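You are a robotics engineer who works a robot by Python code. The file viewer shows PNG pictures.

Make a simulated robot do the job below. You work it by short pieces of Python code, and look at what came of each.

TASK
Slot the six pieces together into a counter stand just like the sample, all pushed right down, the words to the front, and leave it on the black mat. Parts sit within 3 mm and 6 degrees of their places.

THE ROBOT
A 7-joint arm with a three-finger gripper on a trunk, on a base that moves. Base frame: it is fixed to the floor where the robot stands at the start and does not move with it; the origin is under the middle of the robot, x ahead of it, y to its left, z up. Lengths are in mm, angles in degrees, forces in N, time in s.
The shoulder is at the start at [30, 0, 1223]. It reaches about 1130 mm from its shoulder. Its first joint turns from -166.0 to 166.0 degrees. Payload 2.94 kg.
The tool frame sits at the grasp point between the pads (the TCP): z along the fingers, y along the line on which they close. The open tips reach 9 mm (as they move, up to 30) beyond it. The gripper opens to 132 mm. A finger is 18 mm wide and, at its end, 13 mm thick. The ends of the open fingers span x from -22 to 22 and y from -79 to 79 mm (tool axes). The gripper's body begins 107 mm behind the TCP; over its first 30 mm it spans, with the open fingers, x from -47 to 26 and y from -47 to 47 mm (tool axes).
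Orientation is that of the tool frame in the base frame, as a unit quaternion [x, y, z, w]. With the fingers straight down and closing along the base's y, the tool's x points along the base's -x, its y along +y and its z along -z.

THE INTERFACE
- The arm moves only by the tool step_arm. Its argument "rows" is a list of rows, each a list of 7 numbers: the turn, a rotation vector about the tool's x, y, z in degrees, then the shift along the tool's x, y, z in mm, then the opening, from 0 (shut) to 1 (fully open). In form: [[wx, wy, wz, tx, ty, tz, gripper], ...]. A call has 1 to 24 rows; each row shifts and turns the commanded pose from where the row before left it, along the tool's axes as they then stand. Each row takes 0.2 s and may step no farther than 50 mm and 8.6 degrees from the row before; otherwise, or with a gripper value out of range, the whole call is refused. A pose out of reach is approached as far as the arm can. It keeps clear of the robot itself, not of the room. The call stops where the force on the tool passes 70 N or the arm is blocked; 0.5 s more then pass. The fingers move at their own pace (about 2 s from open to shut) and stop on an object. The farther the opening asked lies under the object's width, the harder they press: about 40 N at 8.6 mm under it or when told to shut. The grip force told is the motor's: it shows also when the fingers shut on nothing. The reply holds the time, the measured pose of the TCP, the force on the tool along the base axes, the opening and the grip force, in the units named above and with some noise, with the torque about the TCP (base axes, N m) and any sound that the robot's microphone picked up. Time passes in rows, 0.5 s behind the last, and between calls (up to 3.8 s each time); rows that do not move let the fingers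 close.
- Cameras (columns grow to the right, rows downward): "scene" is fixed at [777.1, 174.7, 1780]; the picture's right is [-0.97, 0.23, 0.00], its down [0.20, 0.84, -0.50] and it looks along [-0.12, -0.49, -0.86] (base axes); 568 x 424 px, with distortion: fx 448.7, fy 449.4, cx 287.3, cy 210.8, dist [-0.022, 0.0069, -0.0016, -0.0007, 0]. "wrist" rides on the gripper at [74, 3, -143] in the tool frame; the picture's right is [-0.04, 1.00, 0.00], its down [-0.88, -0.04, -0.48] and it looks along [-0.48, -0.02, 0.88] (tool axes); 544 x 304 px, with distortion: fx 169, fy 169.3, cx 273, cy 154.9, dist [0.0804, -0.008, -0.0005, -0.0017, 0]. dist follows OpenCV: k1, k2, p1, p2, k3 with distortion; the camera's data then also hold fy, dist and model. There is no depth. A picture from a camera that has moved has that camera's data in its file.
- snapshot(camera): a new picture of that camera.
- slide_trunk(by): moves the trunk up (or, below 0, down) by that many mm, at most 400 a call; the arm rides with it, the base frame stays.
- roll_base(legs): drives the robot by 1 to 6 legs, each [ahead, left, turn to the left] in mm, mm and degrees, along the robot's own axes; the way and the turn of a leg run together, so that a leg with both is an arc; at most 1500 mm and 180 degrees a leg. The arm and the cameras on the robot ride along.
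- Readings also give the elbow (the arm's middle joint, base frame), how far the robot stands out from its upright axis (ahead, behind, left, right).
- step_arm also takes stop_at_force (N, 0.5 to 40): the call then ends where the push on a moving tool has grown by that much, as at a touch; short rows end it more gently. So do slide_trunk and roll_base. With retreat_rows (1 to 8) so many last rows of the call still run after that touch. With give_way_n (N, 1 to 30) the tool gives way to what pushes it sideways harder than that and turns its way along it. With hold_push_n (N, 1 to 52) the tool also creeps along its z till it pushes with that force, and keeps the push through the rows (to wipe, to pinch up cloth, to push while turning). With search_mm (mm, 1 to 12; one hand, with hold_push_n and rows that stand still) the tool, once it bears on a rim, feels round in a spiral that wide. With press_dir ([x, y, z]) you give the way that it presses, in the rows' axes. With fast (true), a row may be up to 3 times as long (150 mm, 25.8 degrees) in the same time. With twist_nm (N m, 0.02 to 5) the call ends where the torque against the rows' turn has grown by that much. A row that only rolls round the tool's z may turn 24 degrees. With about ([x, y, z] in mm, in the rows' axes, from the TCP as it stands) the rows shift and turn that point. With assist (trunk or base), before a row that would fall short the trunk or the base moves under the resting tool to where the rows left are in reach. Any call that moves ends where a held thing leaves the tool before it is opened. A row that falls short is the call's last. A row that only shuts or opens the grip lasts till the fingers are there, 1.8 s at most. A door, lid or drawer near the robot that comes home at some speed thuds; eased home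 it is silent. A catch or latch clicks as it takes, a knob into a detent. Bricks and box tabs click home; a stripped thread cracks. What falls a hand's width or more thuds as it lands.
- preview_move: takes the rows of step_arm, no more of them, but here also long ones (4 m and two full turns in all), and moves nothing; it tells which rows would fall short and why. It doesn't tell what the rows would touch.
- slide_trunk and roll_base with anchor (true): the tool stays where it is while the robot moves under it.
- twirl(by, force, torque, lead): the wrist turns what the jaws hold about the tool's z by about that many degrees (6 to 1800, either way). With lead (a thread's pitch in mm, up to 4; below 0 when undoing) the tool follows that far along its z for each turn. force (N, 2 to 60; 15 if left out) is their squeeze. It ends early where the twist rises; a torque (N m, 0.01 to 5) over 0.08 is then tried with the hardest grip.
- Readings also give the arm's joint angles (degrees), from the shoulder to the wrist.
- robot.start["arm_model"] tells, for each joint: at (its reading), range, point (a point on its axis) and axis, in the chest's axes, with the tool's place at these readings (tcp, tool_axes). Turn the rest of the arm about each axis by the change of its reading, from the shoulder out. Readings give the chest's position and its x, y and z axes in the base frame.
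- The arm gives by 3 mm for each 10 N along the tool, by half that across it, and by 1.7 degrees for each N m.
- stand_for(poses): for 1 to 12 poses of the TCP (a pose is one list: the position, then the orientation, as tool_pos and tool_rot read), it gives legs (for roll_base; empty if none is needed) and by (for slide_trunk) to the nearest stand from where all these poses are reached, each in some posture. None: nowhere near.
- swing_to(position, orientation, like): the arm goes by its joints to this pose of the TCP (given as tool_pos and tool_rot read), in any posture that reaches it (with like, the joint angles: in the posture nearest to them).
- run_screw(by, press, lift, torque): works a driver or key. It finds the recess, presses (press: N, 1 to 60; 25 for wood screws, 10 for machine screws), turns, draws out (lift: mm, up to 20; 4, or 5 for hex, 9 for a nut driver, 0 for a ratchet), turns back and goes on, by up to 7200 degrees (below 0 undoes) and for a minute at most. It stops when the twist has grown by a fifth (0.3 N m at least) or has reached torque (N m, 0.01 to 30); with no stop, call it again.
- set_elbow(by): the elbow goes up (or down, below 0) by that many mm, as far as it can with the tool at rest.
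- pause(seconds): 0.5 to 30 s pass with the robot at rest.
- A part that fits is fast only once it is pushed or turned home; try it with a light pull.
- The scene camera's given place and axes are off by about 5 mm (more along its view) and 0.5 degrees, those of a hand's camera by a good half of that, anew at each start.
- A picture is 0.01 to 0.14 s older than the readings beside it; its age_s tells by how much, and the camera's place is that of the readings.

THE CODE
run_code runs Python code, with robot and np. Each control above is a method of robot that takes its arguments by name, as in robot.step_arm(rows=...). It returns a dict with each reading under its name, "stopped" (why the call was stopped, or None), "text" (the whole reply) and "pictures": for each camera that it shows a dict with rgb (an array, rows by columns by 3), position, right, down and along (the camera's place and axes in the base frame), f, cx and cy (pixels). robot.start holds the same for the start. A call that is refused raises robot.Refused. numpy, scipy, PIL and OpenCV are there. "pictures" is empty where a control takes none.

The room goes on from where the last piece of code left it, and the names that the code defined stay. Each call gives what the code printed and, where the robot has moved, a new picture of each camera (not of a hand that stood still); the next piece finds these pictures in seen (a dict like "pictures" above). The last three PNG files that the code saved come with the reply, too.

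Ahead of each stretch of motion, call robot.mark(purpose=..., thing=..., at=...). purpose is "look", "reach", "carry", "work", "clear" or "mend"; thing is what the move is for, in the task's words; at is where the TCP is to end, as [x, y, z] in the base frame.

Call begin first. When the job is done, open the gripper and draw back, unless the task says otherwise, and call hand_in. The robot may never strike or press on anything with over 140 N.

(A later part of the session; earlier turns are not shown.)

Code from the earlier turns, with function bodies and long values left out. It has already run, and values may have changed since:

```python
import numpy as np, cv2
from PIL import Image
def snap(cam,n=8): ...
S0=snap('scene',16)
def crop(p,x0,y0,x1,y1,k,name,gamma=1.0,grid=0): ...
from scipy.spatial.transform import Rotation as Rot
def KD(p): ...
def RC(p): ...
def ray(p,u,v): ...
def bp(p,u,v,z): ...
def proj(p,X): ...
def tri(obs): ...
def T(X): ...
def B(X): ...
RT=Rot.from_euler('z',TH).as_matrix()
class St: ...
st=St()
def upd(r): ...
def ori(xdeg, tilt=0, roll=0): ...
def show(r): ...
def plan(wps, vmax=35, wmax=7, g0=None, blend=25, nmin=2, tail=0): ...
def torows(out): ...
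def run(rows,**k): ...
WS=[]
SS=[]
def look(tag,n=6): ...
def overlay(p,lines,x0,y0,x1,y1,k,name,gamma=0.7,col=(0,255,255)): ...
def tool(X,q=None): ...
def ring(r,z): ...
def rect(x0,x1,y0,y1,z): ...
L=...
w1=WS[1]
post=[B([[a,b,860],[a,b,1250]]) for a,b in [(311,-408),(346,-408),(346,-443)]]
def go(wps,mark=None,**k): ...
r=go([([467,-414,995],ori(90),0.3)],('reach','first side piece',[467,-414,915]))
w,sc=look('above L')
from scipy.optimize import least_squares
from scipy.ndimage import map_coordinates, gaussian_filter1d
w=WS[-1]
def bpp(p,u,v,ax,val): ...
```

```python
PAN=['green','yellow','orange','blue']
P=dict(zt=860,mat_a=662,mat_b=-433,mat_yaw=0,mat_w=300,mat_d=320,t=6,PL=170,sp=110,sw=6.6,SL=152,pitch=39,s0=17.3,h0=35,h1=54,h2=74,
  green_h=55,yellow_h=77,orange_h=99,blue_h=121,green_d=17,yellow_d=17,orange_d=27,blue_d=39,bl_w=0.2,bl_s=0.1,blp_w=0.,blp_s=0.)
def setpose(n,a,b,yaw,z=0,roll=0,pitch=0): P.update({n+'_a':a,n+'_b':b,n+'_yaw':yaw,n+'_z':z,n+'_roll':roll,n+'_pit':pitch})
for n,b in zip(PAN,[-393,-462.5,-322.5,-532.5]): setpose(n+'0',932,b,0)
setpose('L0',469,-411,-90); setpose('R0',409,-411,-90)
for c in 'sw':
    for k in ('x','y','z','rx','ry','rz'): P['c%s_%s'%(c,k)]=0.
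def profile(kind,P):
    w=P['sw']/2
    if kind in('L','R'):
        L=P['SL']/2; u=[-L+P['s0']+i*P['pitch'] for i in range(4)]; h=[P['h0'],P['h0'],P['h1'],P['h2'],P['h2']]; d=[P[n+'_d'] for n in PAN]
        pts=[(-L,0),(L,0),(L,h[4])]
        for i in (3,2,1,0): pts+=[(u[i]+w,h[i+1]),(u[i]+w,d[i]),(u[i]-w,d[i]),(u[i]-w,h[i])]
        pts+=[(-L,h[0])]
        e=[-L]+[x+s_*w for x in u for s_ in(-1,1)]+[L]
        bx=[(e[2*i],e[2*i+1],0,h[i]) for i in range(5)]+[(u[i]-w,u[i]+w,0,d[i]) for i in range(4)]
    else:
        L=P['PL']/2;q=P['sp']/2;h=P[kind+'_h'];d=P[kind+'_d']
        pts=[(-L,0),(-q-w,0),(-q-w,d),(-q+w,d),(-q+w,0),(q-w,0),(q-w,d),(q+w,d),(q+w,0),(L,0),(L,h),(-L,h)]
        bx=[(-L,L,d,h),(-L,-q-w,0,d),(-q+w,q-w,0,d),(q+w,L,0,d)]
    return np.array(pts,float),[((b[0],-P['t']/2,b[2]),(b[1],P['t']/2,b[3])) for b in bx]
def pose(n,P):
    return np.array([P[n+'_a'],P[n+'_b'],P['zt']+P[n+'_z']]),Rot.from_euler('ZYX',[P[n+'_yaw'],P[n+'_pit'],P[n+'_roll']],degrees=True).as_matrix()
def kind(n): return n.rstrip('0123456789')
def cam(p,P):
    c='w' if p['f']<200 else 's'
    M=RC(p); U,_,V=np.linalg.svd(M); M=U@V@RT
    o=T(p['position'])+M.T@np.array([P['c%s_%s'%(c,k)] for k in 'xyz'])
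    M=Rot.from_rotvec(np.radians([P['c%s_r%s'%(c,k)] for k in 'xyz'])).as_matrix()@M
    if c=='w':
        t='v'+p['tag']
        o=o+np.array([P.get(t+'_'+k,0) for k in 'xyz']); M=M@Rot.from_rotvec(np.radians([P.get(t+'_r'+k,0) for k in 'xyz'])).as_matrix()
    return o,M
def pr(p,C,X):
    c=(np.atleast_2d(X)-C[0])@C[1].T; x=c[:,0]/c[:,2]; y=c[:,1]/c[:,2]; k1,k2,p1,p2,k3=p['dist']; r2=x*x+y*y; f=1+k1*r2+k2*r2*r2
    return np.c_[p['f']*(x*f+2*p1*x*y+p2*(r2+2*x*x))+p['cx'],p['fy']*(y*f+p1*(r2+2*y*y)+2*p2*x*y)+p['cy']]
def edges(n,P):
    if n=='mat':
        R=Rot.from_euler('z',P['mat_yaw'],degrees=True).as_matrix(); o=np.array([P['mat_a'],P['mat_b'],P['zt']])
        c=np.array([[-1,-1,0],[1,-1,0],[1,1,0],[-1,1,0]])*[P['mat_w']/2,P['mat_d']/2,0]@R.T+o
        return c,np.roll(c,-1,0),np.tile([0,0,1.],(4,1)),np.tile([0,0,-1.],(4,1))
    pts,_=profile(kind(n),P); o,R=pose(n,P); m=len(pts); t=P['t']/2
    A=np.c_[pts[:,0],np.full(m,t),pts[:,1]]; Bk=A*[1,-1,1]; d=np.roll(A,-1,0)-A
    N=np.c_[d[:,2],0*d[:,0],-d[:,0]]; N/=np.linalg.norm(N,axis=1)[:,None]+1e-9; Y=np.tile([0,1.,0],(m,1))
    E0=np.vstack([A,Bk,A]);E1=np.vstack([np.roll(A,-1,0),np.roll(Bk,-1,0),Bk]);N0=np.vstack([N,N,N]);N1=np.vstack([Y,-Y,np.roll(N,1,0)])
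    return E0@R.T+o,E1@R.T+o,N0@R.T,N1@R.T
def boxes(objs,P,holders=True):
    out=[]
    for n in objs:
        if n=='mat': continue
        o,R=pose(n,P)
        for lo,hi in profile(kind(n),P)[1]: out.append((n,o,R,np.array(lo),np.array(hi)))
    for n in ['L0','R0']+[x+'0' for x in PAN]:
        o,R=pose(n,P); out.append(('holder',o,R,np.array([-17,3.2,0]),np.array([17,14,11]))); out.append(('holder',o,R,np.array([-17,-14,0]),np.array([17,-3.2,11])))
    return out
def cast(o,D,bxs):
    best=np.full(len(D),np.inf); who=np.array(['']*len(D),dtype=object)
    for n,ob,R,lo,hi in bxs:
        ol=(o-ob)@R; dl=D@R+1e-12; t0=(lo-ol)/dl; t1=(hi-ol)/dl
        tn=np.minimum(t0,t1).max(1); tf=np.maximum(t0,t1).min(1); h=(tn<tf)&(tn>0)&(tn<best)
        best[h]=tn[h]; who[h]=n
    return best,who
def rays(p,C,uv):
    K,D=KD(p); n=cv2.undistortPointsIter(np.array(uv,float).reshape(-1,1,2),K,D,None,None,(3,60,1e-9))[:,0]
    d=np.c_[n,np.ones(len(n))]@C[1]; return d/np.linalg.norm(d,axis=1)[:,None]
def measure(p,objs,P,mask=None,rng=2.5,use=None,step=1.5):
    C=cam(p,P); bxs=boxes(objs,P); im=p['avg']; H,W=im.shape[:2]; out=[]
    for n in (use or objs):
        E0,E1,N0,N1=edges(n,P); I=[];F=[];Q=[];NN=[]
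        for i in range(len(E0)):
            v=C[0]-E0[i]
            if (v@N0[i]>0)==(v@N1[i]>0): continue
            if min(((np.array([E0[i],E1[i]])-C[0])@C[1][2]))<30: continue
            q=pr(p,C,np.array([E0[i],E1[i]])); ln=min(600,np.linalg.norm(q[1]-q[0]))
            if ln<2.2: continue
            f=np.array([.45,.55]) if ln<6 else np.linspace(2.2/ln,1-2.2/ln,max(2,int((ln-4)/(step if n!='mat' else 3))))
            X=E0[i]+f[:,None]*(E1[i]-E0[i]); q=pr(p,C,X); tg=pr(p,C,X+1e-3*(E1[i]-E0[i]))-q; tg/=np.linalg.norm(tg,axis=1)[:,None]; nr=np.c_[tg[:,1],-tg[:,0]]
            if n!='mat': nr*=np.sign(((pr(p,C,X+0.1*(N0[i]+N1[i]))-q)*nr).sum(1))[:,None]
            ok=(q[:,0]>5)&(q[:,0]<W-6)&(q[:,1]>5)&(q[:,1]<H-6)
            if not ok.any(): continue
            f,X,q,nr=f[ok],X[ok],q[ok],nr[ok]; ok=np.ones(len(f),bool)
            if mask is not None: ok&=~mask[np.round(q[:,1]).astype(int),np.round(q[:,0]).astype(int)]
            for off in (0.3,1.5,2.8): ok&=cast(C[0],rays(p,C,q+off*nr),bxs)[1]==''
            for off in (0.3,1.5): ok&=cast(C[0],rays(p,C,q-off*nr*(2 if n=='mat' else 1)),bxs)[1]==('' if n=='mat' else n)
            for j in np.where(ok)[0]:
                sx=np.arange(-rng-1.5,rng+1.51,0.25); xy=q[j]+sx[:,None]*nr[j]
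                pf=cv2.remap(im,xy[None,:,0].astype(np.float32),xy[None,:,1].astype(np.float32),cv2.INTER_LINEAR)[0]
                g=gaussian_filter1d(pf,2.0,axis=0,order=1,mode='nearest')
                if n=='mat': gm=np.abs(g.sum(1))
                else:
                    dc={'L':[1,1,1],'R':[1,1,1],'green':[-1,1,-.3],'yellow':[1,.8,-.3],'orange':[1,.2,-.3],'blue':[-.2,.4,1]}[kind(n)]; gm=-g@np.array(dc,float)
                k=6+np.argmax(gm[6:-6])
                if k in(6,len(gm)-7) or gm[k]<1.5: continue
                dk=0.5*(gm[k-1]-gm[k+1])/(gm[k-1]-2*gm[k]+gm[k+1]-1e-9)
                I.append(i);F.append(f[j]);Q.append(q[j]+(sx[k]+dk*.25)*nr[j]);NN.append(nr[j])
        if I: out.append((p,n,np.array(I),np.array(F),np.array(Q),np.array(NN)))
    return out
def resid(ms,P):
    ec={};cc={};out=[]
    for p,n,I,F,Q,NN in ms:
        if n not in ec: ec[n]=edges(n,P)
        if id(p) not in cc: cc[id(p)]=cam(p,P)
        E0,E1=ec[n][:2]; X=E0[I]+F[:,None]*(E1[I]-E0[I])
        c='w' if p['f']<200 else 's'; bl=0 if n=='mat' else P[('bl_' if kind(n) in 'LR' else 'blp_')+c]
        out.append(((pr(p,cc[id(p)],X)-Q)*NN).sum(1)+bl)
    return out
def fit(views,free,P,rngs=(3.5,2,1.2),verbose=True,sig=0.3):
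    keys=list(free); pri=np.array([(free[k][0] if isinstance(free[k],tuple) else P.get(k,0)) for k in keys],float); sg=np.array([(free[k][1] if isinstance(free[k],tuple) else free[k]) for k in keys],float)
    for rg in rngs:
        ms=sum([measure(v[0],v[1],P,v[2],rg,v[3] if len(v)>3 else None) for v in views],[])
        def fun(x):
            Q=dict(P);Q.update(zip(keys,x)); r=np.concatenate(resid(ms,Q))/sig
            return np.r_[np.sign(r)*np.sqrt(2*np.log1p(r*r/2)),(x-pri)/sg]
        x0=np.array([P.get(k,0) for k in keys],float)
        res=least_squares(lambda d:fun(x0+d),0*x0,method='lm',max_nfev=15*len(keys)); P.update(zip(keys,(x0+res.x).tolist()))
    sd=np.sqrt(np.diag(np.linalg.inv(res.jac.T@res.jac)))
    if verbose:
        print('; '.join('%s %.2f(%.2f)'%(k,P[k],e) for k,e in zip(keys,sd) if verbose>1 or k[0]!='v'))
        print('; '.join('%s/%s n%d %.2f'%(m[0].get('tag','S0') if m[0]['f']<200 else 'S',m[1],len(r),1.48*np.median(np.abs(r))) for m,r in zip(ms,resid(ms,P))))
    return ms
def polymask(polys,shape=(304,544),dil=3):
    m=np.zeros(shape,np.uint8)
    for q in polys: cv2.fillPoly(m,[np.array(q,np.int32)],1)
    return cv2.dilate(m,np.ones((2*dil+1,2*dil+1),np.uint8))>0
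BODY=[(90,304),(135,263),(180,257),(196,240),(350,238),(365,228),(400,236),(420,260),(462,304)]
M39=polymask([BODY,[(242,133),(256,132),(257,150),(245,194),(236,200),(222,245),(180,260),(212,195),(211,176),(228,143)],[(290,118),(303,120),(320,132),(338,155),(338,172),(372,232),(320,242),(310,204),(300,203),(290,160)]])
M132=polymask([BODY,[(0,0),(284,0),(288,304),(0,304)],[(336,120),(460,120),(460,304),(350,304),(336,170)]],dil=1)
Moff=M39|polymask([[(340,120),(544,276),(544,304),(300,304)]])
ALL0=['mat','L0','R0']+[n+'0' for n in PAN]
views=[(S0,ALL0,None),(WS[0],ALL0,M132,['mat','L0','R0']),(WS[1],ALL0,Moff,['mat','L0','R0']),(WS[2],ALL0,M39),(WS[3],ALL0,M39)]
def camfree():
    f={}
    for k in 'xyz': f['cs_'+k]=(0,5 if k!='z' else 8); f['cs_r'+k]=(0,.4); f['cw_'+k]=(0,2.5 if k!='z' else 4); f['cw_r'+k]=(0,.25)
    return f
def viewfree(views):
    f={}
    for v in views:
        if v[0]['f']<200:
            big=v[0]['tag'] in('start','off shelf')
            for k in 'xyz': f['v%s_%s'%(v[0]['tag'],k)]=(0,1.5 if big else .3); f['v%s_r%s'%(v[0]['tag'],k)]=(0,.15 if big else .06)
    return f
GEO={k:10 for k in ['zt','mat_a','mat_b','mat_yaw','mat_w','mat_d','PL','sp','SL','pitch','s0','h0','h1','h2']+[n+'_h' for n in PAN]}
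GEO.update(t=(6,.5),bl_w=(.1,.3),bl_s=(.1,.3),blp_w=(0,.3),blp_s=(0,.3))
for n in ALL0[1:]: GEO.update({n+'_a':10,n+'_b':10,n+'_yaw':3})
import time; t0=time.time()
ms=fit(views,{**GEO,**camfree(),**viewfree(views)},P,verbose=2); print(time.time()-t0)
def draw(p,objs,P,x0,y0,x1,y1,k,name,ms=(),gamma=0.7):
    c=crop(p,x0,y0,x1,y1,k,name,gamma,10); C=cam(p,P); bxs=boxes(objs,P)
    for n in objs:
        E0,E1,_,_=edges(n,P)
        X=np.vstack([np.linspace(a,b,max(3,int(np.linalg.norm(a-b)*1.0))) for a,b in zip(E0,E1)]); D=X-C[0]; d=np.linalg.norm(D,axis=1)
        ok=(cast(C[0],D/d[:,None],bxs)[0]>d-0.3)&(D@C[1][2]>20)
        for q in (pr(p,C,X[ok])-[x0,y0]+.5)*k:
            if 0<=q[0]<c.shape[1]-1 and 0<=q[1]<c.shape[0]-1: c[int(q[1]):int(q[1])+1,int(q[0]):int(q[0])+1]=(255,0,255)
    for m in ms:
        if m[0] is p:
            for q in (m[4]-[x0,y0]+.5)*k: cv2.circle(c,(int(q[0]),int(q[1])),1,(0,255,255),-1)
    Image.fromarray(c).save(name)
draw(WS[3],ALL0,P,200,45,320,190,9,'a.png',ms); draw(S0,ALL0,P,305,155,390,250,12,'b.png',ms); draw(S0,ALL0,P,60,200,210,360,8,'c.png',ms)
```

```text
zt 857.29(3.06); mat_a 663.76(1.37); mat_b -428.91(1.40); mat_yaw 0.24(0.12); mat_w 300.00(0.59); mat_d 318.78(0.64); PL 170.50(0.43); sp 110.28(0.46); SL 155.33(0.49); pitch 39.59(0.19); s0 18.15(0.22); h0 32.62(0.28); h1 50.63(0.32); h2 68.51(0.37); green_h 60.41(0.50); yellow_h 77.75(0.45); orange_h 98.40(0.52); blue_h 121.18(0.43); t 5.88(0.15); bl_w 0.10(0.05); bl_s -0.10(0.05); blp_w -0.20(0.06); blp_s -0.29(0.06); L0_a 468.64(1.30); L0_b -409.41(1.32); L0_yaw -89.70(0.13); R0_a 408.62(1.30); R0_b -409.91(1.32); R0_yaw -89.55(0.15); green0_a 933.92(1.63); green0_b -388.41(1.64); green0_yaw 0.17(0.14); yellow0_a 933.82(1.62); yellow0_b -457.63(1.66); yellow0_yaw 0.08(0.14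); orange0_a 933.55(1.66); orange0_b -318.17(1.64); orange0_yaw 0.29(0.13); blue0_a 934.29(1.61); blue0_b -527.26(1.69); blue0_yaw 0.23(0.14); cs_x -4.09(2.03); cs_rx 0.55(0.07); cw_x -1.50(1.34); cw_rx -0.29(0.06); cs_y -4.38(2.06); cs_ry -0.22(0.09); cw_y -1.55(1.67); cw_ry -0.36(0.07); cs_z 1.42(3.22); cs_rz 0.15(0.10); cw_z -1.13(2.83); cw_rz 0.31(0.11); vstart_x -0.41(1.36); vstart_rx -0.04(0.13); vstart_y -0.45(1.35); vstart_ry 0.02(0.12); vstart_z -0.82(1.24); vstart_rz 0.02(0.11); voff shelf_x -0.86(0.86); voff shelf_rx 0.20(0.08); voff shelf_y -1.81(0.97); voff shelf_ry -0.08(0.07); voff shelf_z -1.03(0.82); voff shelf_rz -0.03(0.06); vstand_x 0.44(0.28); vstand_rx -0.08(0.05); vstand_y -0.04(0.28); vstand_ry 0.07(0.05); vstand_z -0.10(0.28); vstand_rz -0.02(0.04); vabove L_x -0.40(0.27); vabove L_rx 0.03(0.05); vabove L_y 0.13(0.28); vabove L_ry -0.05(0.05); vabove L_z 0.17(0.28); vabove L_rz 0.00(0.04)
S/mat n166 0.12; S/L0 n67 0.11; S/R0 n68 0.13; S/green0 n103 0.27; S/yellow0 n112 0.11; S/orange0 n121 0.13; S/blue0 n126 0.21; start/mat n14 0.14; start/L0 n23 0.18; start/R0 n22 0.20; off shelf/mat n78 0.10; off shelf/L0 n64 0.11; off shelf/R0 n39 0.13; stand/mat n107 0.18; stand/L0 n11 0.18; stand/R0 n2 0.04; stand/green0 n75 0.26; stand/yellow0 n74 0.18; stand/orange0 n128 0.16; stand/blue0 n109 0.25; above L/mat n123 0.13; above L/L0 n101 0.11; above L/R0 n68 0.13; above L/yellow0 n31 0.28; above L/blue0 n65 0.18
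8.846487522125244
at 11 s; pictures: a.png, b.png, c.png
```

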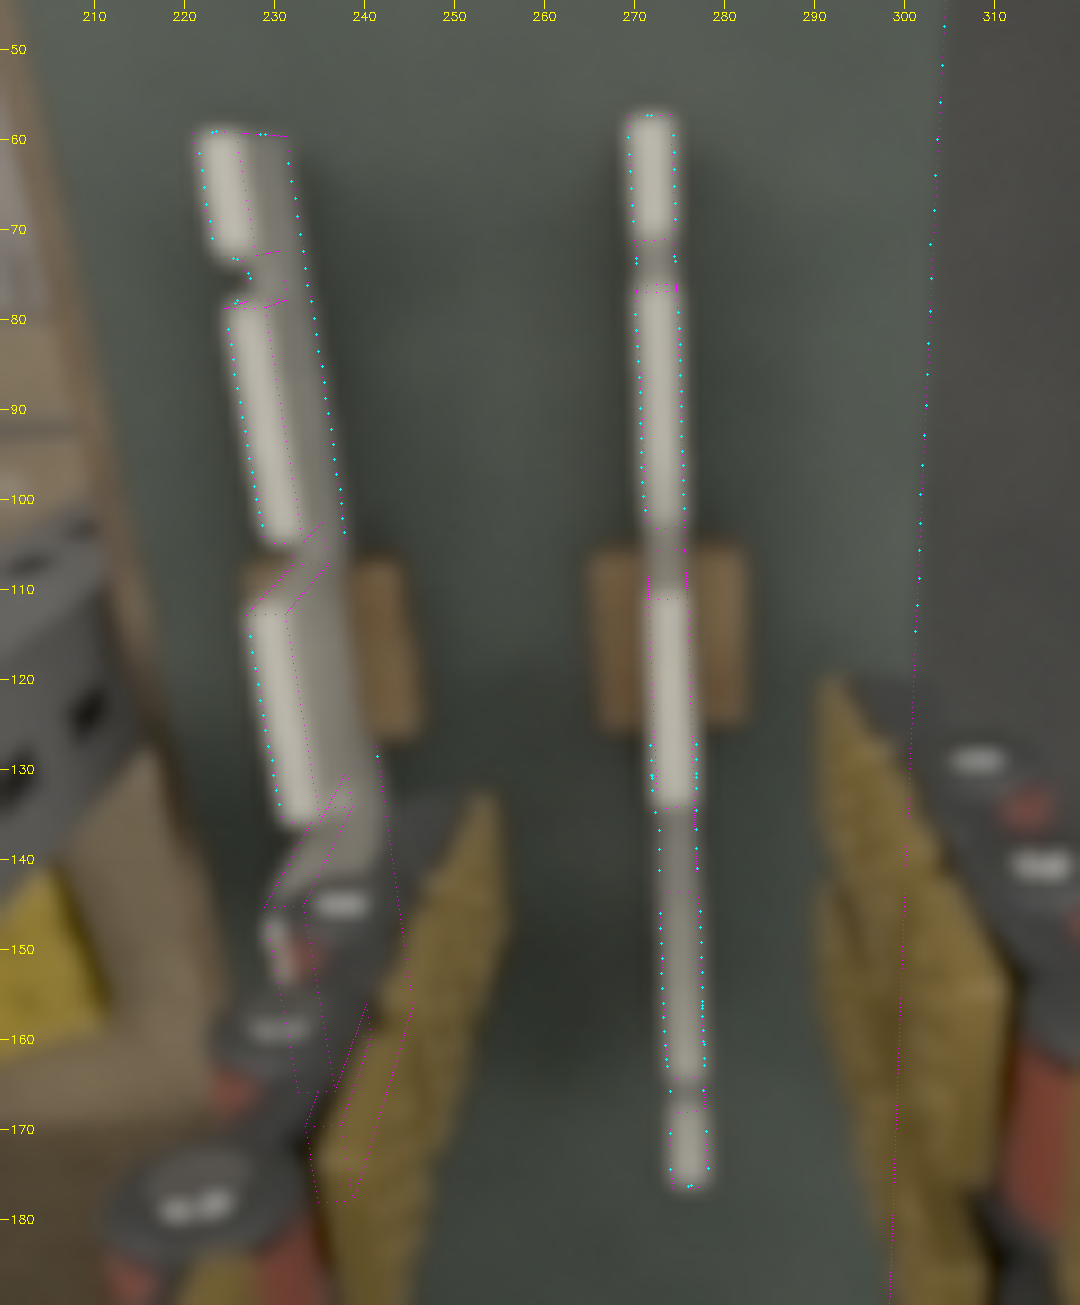

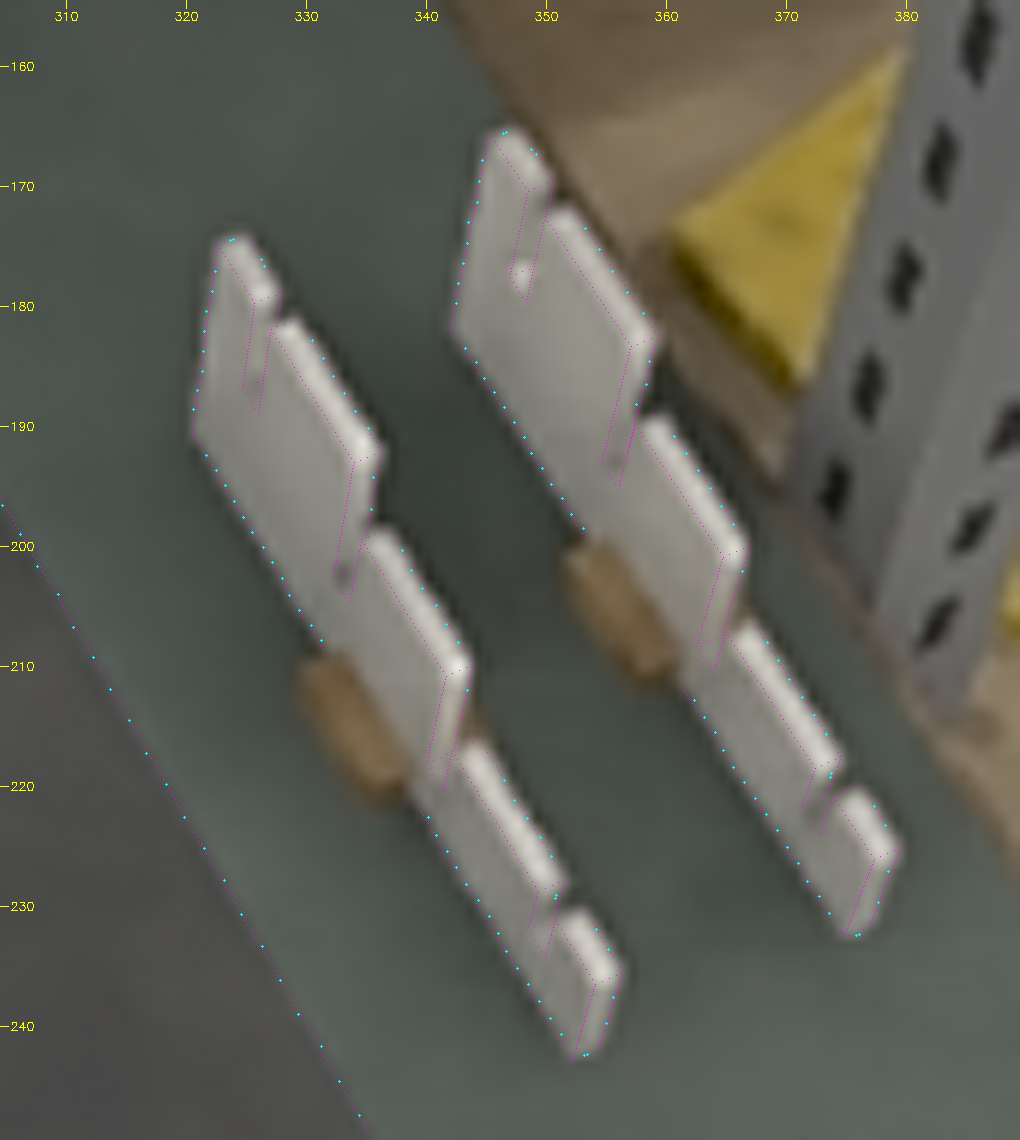

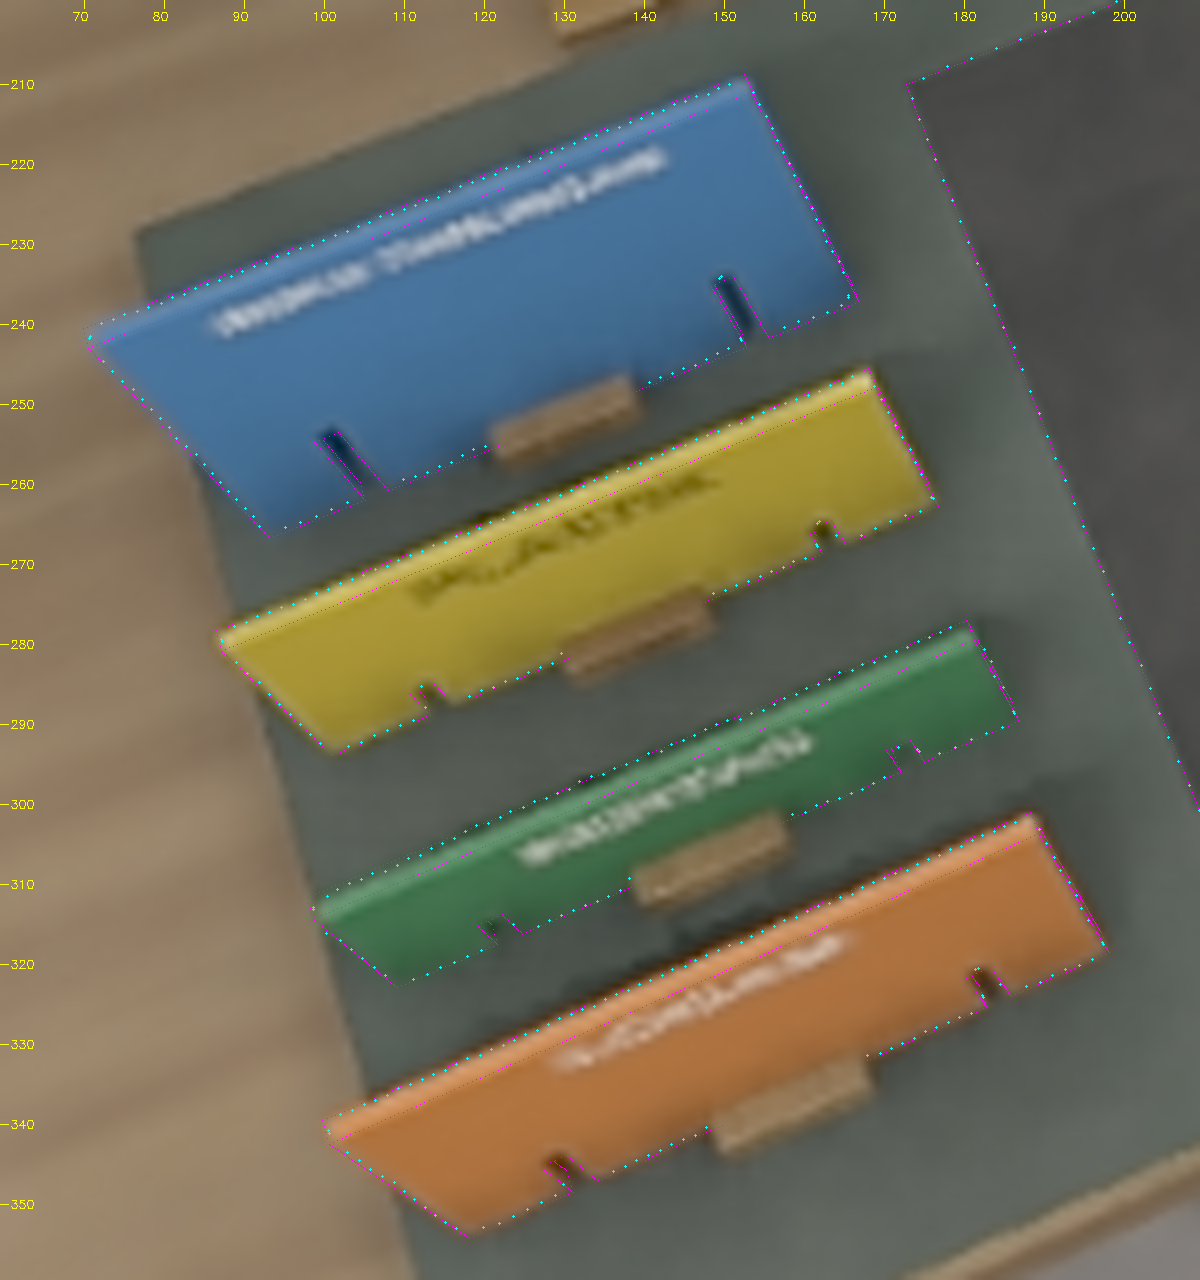

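```python
def camtool(p,P):
    o,M=cam(p,P); Rt=RT.T@p['tR'].as_matrix(); return Rt.T@(o-T(p['tp'])),M@Rt
def bpt(p,u,v,ax,val):
    C=camtool(p,P); d=rays(p,C,[[u,v]])[0]; return C[0]+d*(val-C[0][ax])/d[ax]
w=WS[3]
print(camtool(w,P))
crop(w,205,110,345,215,11,'a.png',0.7,10)
for u,v,x in [(255,132.5,8.5),(256,150,-8.5),(290.7,119,22),(290.7,143,-4),(312.5,154,22),(234.5,173,8.5),(244,193,-8.5)]:
    print(u,v,bpt(w,u,v,0,x))
for q in WS:
    Q={k:0 for k in P}; print(camtool(q,Q)[0],camtool(q,Q)[1][2]*100)
C=cam(w,P)
# post face from two wrist views
def tri2(obs):
    A=np.zeros((3,3));b=np.zeros(3)
    for p,u,v in obs:
        C=cam(p,P); d=rays(p,C,[[u,v]])[0];M=np.eye(3)-np.outer(d,d);A+=M;b+=M@C[0]
    X=np.linalg.solve(A,b); return X,[np.round(pr(p,cam(p,P),X)[0]-[u,v],1) for p,u,v in obs]
def bpc(p,u,v,ax,val):
    C=cam(p,P); d=rays(p,C,[[u,v]])[0]; return C[0]+d*(val-C[0][ax])/d[ax]
for a in (348,351,354):
    print(a,[bpc(w,u,v,0,a)[1:] for u,v in [(156,172),(176.5,154),(191,141),(201,131.5)]],[bpc(WS[2],u,v,0,a)[1:] for u,v in [(165.5,247),(178,226.5),(187.3,210.5)]],[bpc(S0,u,v,0,a)[1:] for u,v in [(397.5,122.5),(393.3,135),(389.5,146.5)]])
```

```text
(array([  76.7 ,    0.92, -142.4 ]), array([[-0.04,  1.  , -0.  ],
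       [-0.88, -0.03, -0.47],
       [-0.47, -0.02,  0.88]]))
255 132.5 [  8.5  -21.72  39.63]
256 150 [ -8.5  -21.11  29.14]
290.7 119 [22.   18.88 41.77]
290.7 143 [-4.   18.68 35.19]
312.5 154 [ 22.    25.87 -41.15]
234.5 173 [  8.5  -28.99 -41.03]
244 193 [ -8.5  -23.82 -42.95]
[  74.09    3.7  -143.55] [-47.65  -1.97  87.9 ]
[  74.52    3.22 -144.01] [-47.18  -2.    88.15]
[  73.4     3.16 -142.81] [-47.59  -2.41  87.92]
[  74.6     2.74 -141.98] [-47.71  -2.11  87.86]
348 [array([-431.5 ,  988.95]), array([-431.88,  949.23]), array([-432.14,  908.61]), array([-431.78,  870.37])] [array([-435.53, 1104.37]), array([-435.84, 1064.62]), array([-434.95, 1026.41])] [array([-433.53, 1101.8 ]), array([-433.9, 1063.1]), array([-434.07, 1025.02])]
351 [array([-429.18,  992.6 ]), array([-429.55,  953.86]), array([-429.8 ,  914.23]), array([-429.44,  876.94])] [array([-431.18, 1107.43]), array([-431.48, 1068.32]), array([-430.61, 1030.72])] [array([-430.62, 1106.33]), array([-430.98, 1067.89]), array([-431.16, 1030.06])]
354 [array([-426.85,  996.25]), array([-427.21,  958.48]), array([-427.46,  919.86]), array([-427.11,  883.5 ])] [array([-426.83, 1110.49]), array([-427.12, 1072.02]), array([-426.27, 1035.03])] [array([-427.7 , 1110.85]), array([-428.06, 1072.67]), array([-428.24, 1035.1 ])]
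at 11 s; pictures: a.png
```

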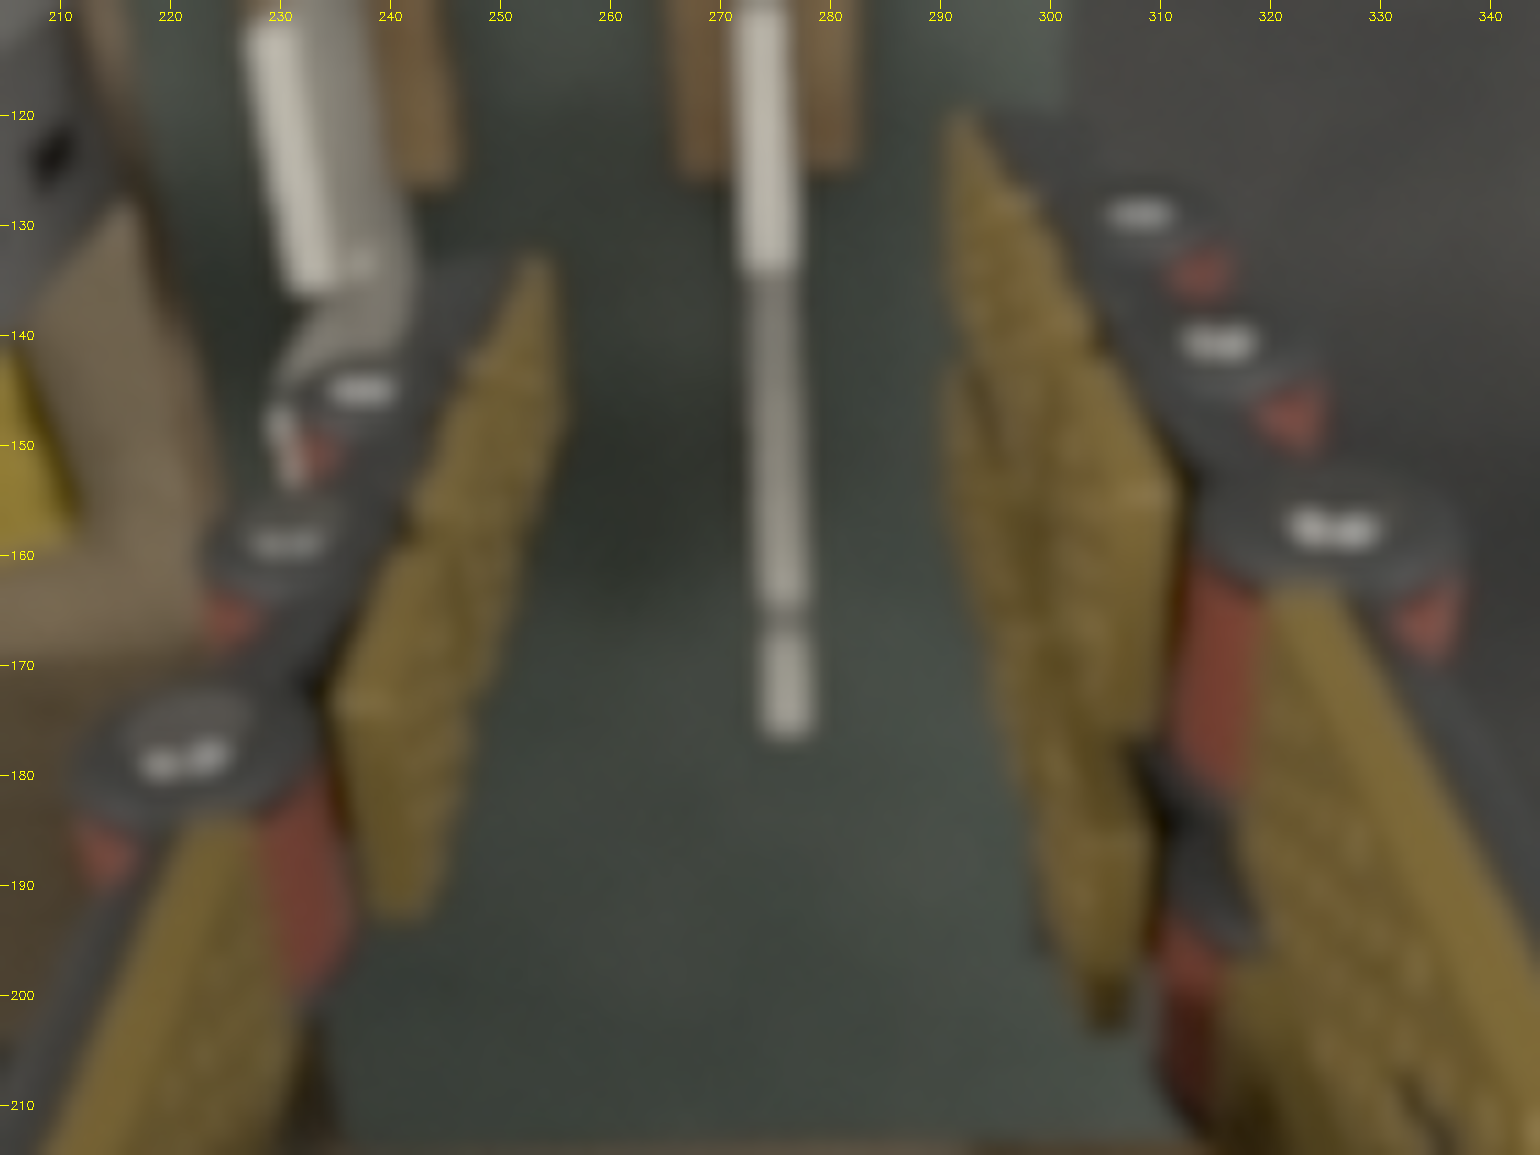

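```python
def mount():
    Z={k:0 for k in P}; c=[camtool(q,Z) for q in WS]
    return np.mean([x[0] for x in c],0),Rot.from_matrix([x[1] for x in c]).mean().as_matrix()
def toolpose(p):
    # tool pose in table axes, from the hand camera's told place
    o,M=cam(p,{k:0 for k in P}); mo,mM=mount(); R=M.T@mM
    return o-R@mo,R
def tp_show(p):
    o,R=toolpose(p); print('tool by cam',o,'yaw(y) %.2f'%np.degrees(np.arctan2(R[1,1],R[0,1])),'lean deg',np.degrees(R[:2,2]))
def sync(p):
    o,R=toolpose(p); st.p=B(o); st.R=Rot.from_matrix(RT@R)
CF=camfree(); CF['cw_x']=(-0.15,0.3); CF['cw_y']=(1.5,1.2)
ms=fit(views,{**GEO,**CF,**viewfree(views)},P,rngs=(1.5,))
for q in WS: tp_show(q)
sync(WS[-1])
r=go([([P['L0_a'],P['L0_b'],P['zt']+51],ori(180+P['L0_yaw']),0.15)],('reach','first side piece'),vmax=22)
w,sc=look('at L'); tp_show(w)
draw(w,ALL0,P,190,20,350,240,6,'a.png'); crop(sc,300,130,400,250,9,'b.png',0.7,10);
```

```text
zt 860.34(2.52); mat_a 664.99(0.62); mat_b -429.41(1.30); mat_yaw 0.23(0.11); mat_w 299.99(0.59); mat_d 318.75(0.63); PL 170.48(0.43); sp 110.27(0.45); SL 155.32(0.49); pitch 39.58(0.19); s0 18.16(0.22); h0 32.63(0.28); h1 50.64(0.32); h2 68.53(0.37); green_h 60.44(0.50); yellow_h 77.79(0.45); orange_h 98.40(0.52); blue_h 121.22(0.43); t 5.88(0.15); bl_w 0.09(0.05); bl_s -0.10(0.05); blp_w -0.21(0.06); blp_s -0.29(0.06); L0_a 469.88(0.47); L0_b -409.86(1.21); L0_yaw -89.70(0.12); R0_a 409.86(0.51); R0_b -410.37(1.21); R0_yaw -89.55(0.14); green0_a 935.15(1.03); green0_b -388.94(1.55); green0_yaw 0.17(0.14); yellow0_a 935.06(1.04); yellow0_b -458.17(1.57); yellow0_yaw 0.07(0.13); orange0_a 934.80(1.04); orange0_b -318.74(1.54); orange0_yaw 0.28(0.12); blue0_a 935.51(1.07); blue0_b -527.78(1.60); blue0_yaw 0.21(0.14); cs_x -5.51(1.61); cs_rx 0.56(0.07); cw_x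 -0.22(0.29); cw_rx -0.30(0.06); cs_y -6.01(1.60); cs_ry -0.23(0.09); cw_y 0.35(1.06); cw_ry -0.35(0.06); cs_z -1.23(3.04); cs_rz 0.14(0.10); cw_z -3.60(2.57); cw_rz 0.30(0.11)
S/mat n166 0.13; S/L0 n67 0.12; S/R0 n68 0.13; S/green0 n104 0.28; S/yellow0 n113 0.11; S/orange0 n121 0.13; S/blue0 n127 0.20; start/mat n14 0.12; start/L0 n23 0.18; start/R0 n22 0.17; off shelf/mat n78 0.09; off shelf/L0 n64 0.13; off shelf/R0 n39 0.12; stand/mat n107 0.17; stand/L0 n11 0.25; stand/R0 n2 0.03; stand/green0 n78 0.27; stand/yellow0 n74 0.19; stand/orange0 n130 0.16; stand/blue0 n112 0.23; above L/mat n123 0.12; above L/L0 n101 0.11; above L/R0 n68 0.13; above L/yellow0 n31 0.25; above L/blue0 n65 0.17
tool by cam [ 141.61 -383.23 1137.16] yaw(y) 78.18 lean deg [-0.04  0.03]
tool by cam [  83.71 -276.59 1152.22] yaw(y) 0.20 lean deg [0.16 0.14]
tool by cam [ 532.98 -241.22 1151.38] yaw(y) 0.41 lean deg [ 0.05 -0.06]
tool by cam [ 468.06 -413.2   993.44] yaw(y) -0.02 lean deg [-0.14  0.06]
stop: None | T [ 469.99 -410.71  912.9 ] yaw(y-axis) 0.54 z-axis [-0.0006, -0.0056, -1.0] F [ 0.01  1.02 -0.2 ] M [0.02, -0.01, -0.03] w 19.7 ff 0.0 t 12.8
tool by cam [ 470.19 -411.37  913.31] yaw(y) 0.47 lean deg [ 0.02 -0.25]
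at 13 s; pictures: scene, wrist, a.png, b.png
```

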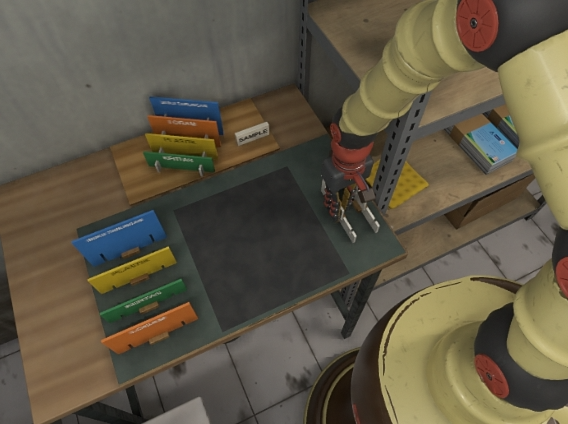

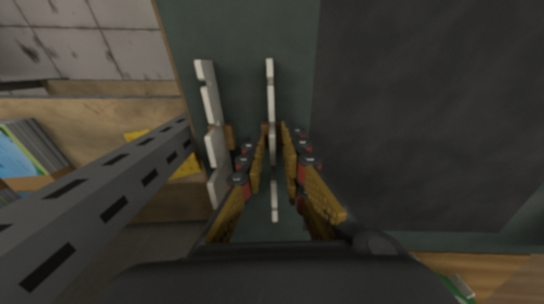

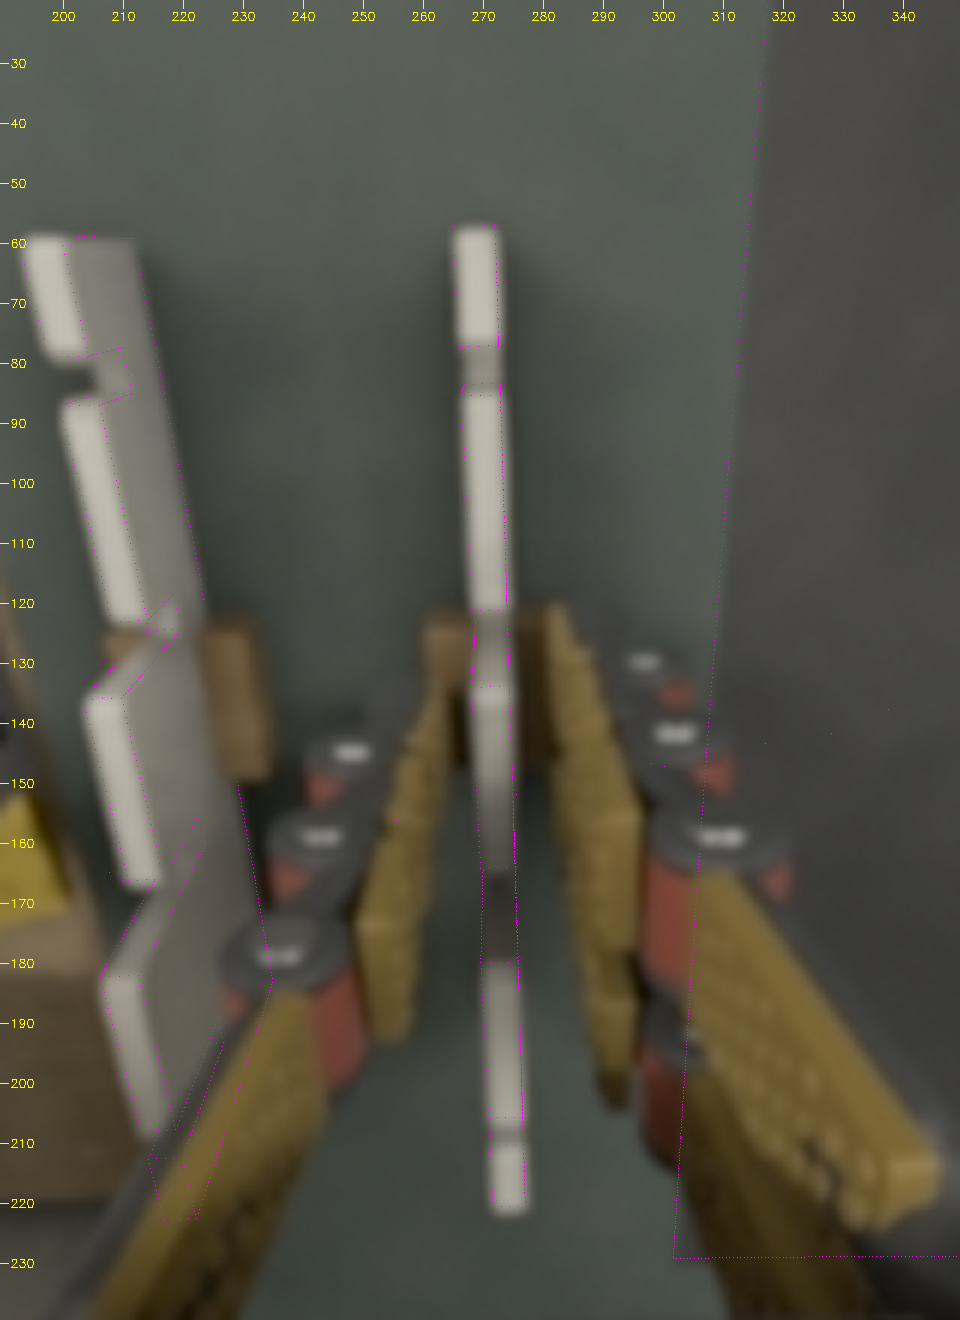

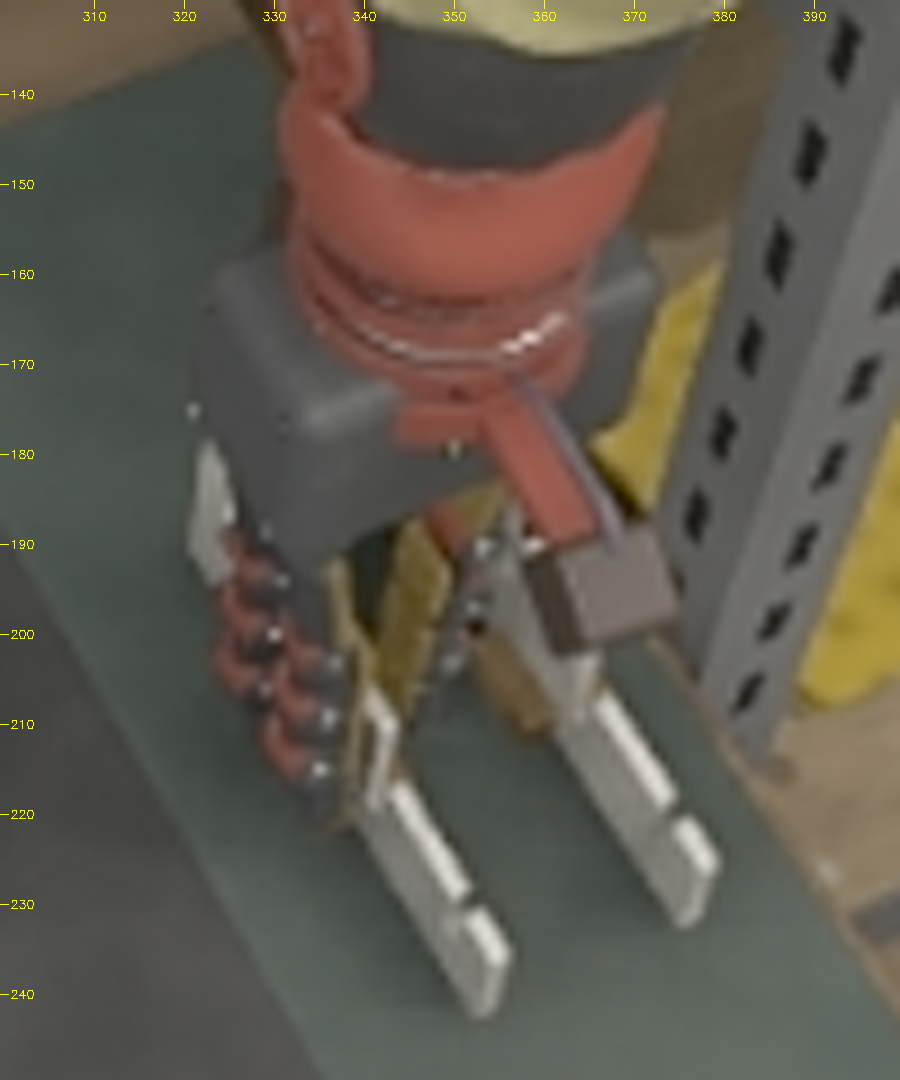

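```python
M20=polymask([BODY,[(252,133),(264.5,132),(265,150),(258,194),(249,200),(229,245),(185,260),(226,187),(225,176),(239,143)],[(281,119),(292,120),(307,132),(322,155),(323,172),(372,232),(311,242),(298,212),(290,204),(281,160)]],dil=2)
views.append((WS[-1],ALL0,M20))
ms=fit(views,{**GEO,'sw':(6.6,1),**CF,**viewfree(views)},P,rngs=(1.5,1.2))
o,R=toolpose(WS[-1]); print('piece in tool',R.T@(pose('L0',P)[0]-o))
robot.mark(purpose='reach',thing='first side piece',at=st.p.tolist())
r=run([[0,0,0,0,0,0,0.0],[0,0,0,0,0,0,0.0]])
w,sc=look('grip L'); tp_show(w)
draw(w,ALL0,P,220,40,320,240,7,'a.png')
```

```text
zt 862.05(2.49); mat_a 664.57(0.52); mat_b -429.32(1.29); mat_yaw 0.25(0.11); mat_w 298.88(0.48); mat_d 317.62(0.52); PL 169.69(0.37); sp 109.89(0.46); SL 154.03(0.40); pitch 39.74(0.13); s0 17.77(0.14); h0 31.71(0.20); h1 49.76(0.23); h2 67.62(0.25); green_h 60.02(0.50); yellow_h 77.29(0.44); orange_h 97.82(0.51); blue_h 120.52(0.40); t 5.40(0.10); bl_w 0.26(0.04); bl_s 0.07(0.04); blp_w -0.10(0.05); blp_s -0.19(0.06); L0_a 470.13(0.40); L0_b -409.89(1.20); L0_yaw -89.73(0.11); R0_a 410.26(0.44); R0_b -410.37(1.20); R0_yaw -89.66(0.13); green0_a 933.72(0.87); green0_b -389.05(1.53); green0_yaw 0.14(0.13); yellow0_a 933.71(0.87); yellow0_b -458.08(1.55); yellow0_yaw 0.08(0.13); orange0_a 933.39(0.88); orange0_b -319.07(1.52); orange0_yaw 0.29(0.12); blue0_a 934.10(0.89); blue0_b -527.44(1.58); blue0_yaw 0.22(0.14); sw 6.62(0.20); cs_x -4.58(1.57); cs_rx 0.52(0.07); cw_x -0.22(0.29); cw_rx -0.30(0.05); cs_y -6.05(1.59); cs_ry -0.19(0.08); cw_y 0.57(1.06); cw_ry -0.38(0.06); cs_z 1.24(2.88); cs_rz 0.13(0.10); cw_z -3.12(2.55); cw_rz 0.29(0.10)
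S/mat n166 0.11; S/L0 n66 0.12; S/R0 n68 0.13; S/green0 n103 0.27; S/yellow0 n113 0.11; S/orange0 n121 0.13; S/blue0 n122 0.19; start/mat n14 0.10; start/L0 n23 0.18; start/R0 n22 0.16; off shelf/mat n78 0.12; off shelf/L0 n65 0.11; off shelf/R0 n38 0.13; stand/mat n107 0.20; stand/L0 n11 0.34; stand/R0 n2 0.05; stand/green0 n75 0.26; stand/yellow0 n72 0.17; stand/orange0 n128 0.16; stand/blue0 n109 0.22; above L/mat n123 0.13; above L/L0 n102 0.10; above L/R0 n69 0.09; above L/yellow0 n31 0.31; above L/blue0 n65 0.16; at L/mat n92 0.11; at L/L0 n143 0.15; at L/R0 n122 0.13
piece in tool [ 1.71 -0.06 51.25]
stop: None | T [ 468.66 -410.74  913.1 ] yaw(y-axis) 0.54 z-axis [-0.0003, -0.0028, -1.0] F [ 0.96 -0.31 -0.3 ] M [-0.0, -0.01, -0.01] w 5.2 ff 38.9 t 14.2
tool by cam [ 468.85 -411.72  912.23] yaw(y) 0.44 lean deg [ 0.02 -0.2 ]
at 14 s; pictures: scene, wrist, a.png
```

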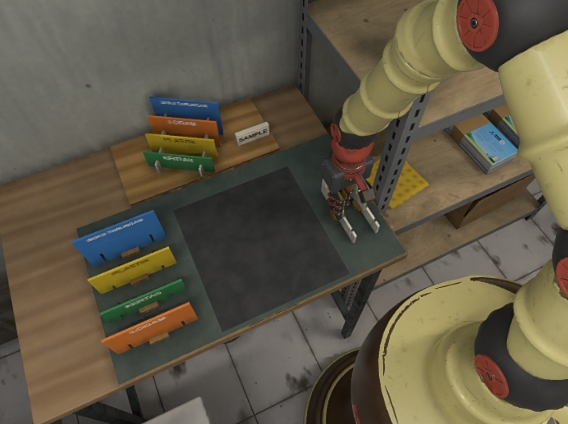

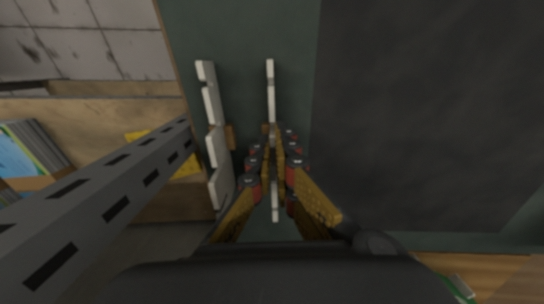

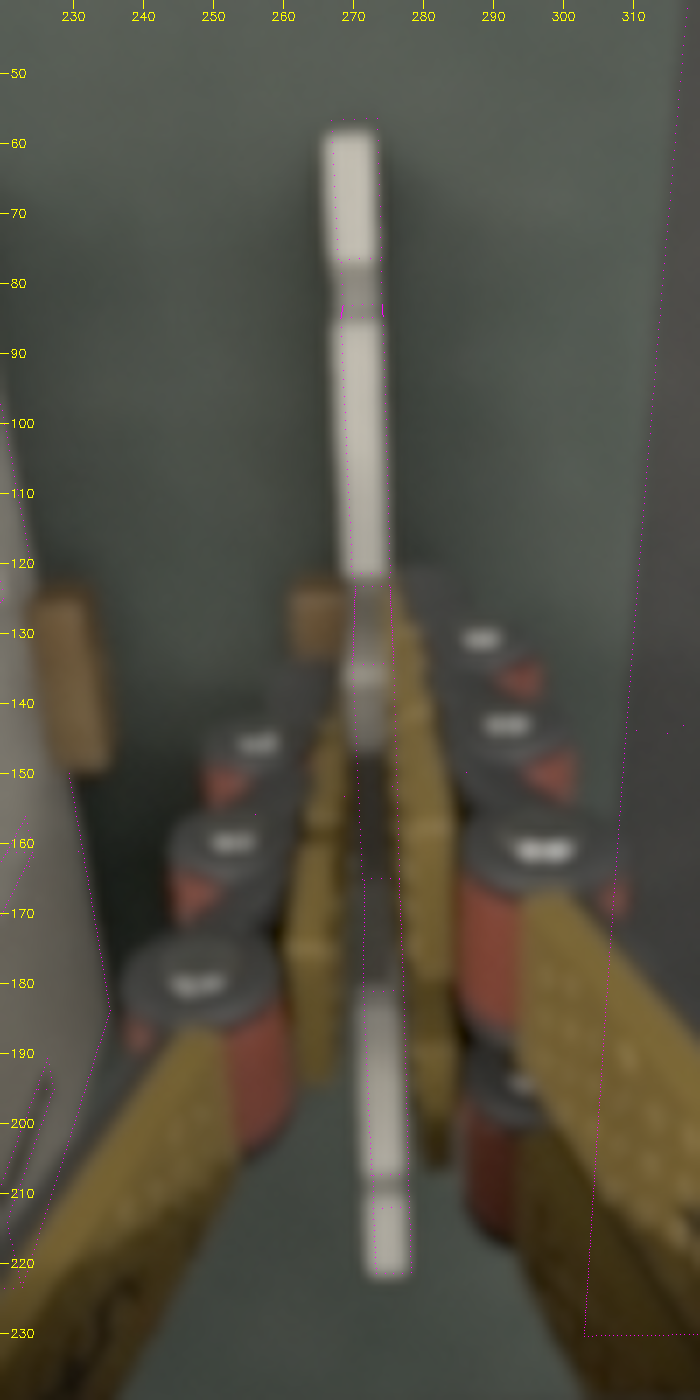

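```python
M5=polymask([BODY,[(258,133),(268,132),(268,150),(267,195),(259,203),(234,245),(185,260),(236,187),(236,176),(248,143)],[(276,120),(285,120),(299,132),(308,155),(311,172),(372,232),(306,242),(287,215),(279,206),(276.5,160)]],dil=1)
def viewfree(views):
    f={}
    for v in views:
        if v[0]['f']<200:
            big=v[0]['tag'] in('start','off shelf')
            for k in 'xyz': f['v%s_%s'%(v[0]['tag'],k)]=(0,1.5 if big else .5); f['v%s_r%s'%(v[0]['tag'],k)]=(0,.15 if big else .1)
    return f
def toolvis(p):
    # tool pose with the picture's fitted pose correction
    Z={k:(P[k] if k[0]=='v' else 0) for k in P}; o,M=cam(p,Z); mo,mM=mount(); R=M.T@mM
    return o-R@mo,R
def tv_show(p):
    o,R=toolvis(p); print(p['tag'],'tool by vision',o,'yaw(y) %.2f'%np.degrees(np.arctan2(R[1,1],R[0,1])),'lean deg',np.degrees(R[:2,2]))
def sync(p):
    o,R=toolvis(p); st.p=B(o); st.R=Rot.from_matrix(RT@R)
v=[(WS[-1],ALL0,M5,['mat','R0'])]
vv=views+v
ms=fit(vv,{**GEO,'sw':(6.6,1),**CF,**viewfree(vv)},P,rngs=(2,1.2),verbose=0)
for q in WS[2:]: tv_show(q)
print(pose('L0',P)[0],P['L0_yaw'])
sync(WS[-1]); p0=T(st.p); YAW=0.25
r=go([(p0+[0,0,48],ori(90+YAW),0),([719.5,-411.5,p0[2]+48],ori(90+YAW),0),([719.5,-411.5,p0[2]+8],ori(90+YAW),0)],('carry','first side piece',[719.5,-411.5,p0[2]]),vmax=28,blend=22)
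w,sc=look('L over mat'); tp_show(w)
```

```text
stand tool by vision [ 533.85 -241.08 1151.41] yaw(y) 0.45 lean deg [ 0.09 -0.01]
above L tool by vision [ 467.26 -412.94  994.07] yaw(y) 0.03 lean deg [-0.14  0.  ]
at L tool by vision [ 469.82 -411.19  912.42] yaw(y) 0.50 lean deg [-0.02 -0.23]
grip L tool by vision [ 469.11 -410.69  912.78] yaw(y) 0.48 lean deg [-0.02 -0.12]
[ 469.66 -410.16  861.88] -89.8337013371944
stop: None | T [ 719.55 -411.95  922.6 ] yaw(y-axis) 0.06 z-axis [0.0034, 0.0053, -1.0] F [ 0.1  -0.02 -0.9 ] M [0.03, -0.04, -0.01] w 5.2 ff 38.4 t 17.6
tool by cam [ 719.7  -412.42  921.07] yaw(y) 0.01 lean deg [0.15 0.28]
at 18 s; pictures: scene, wrist
```

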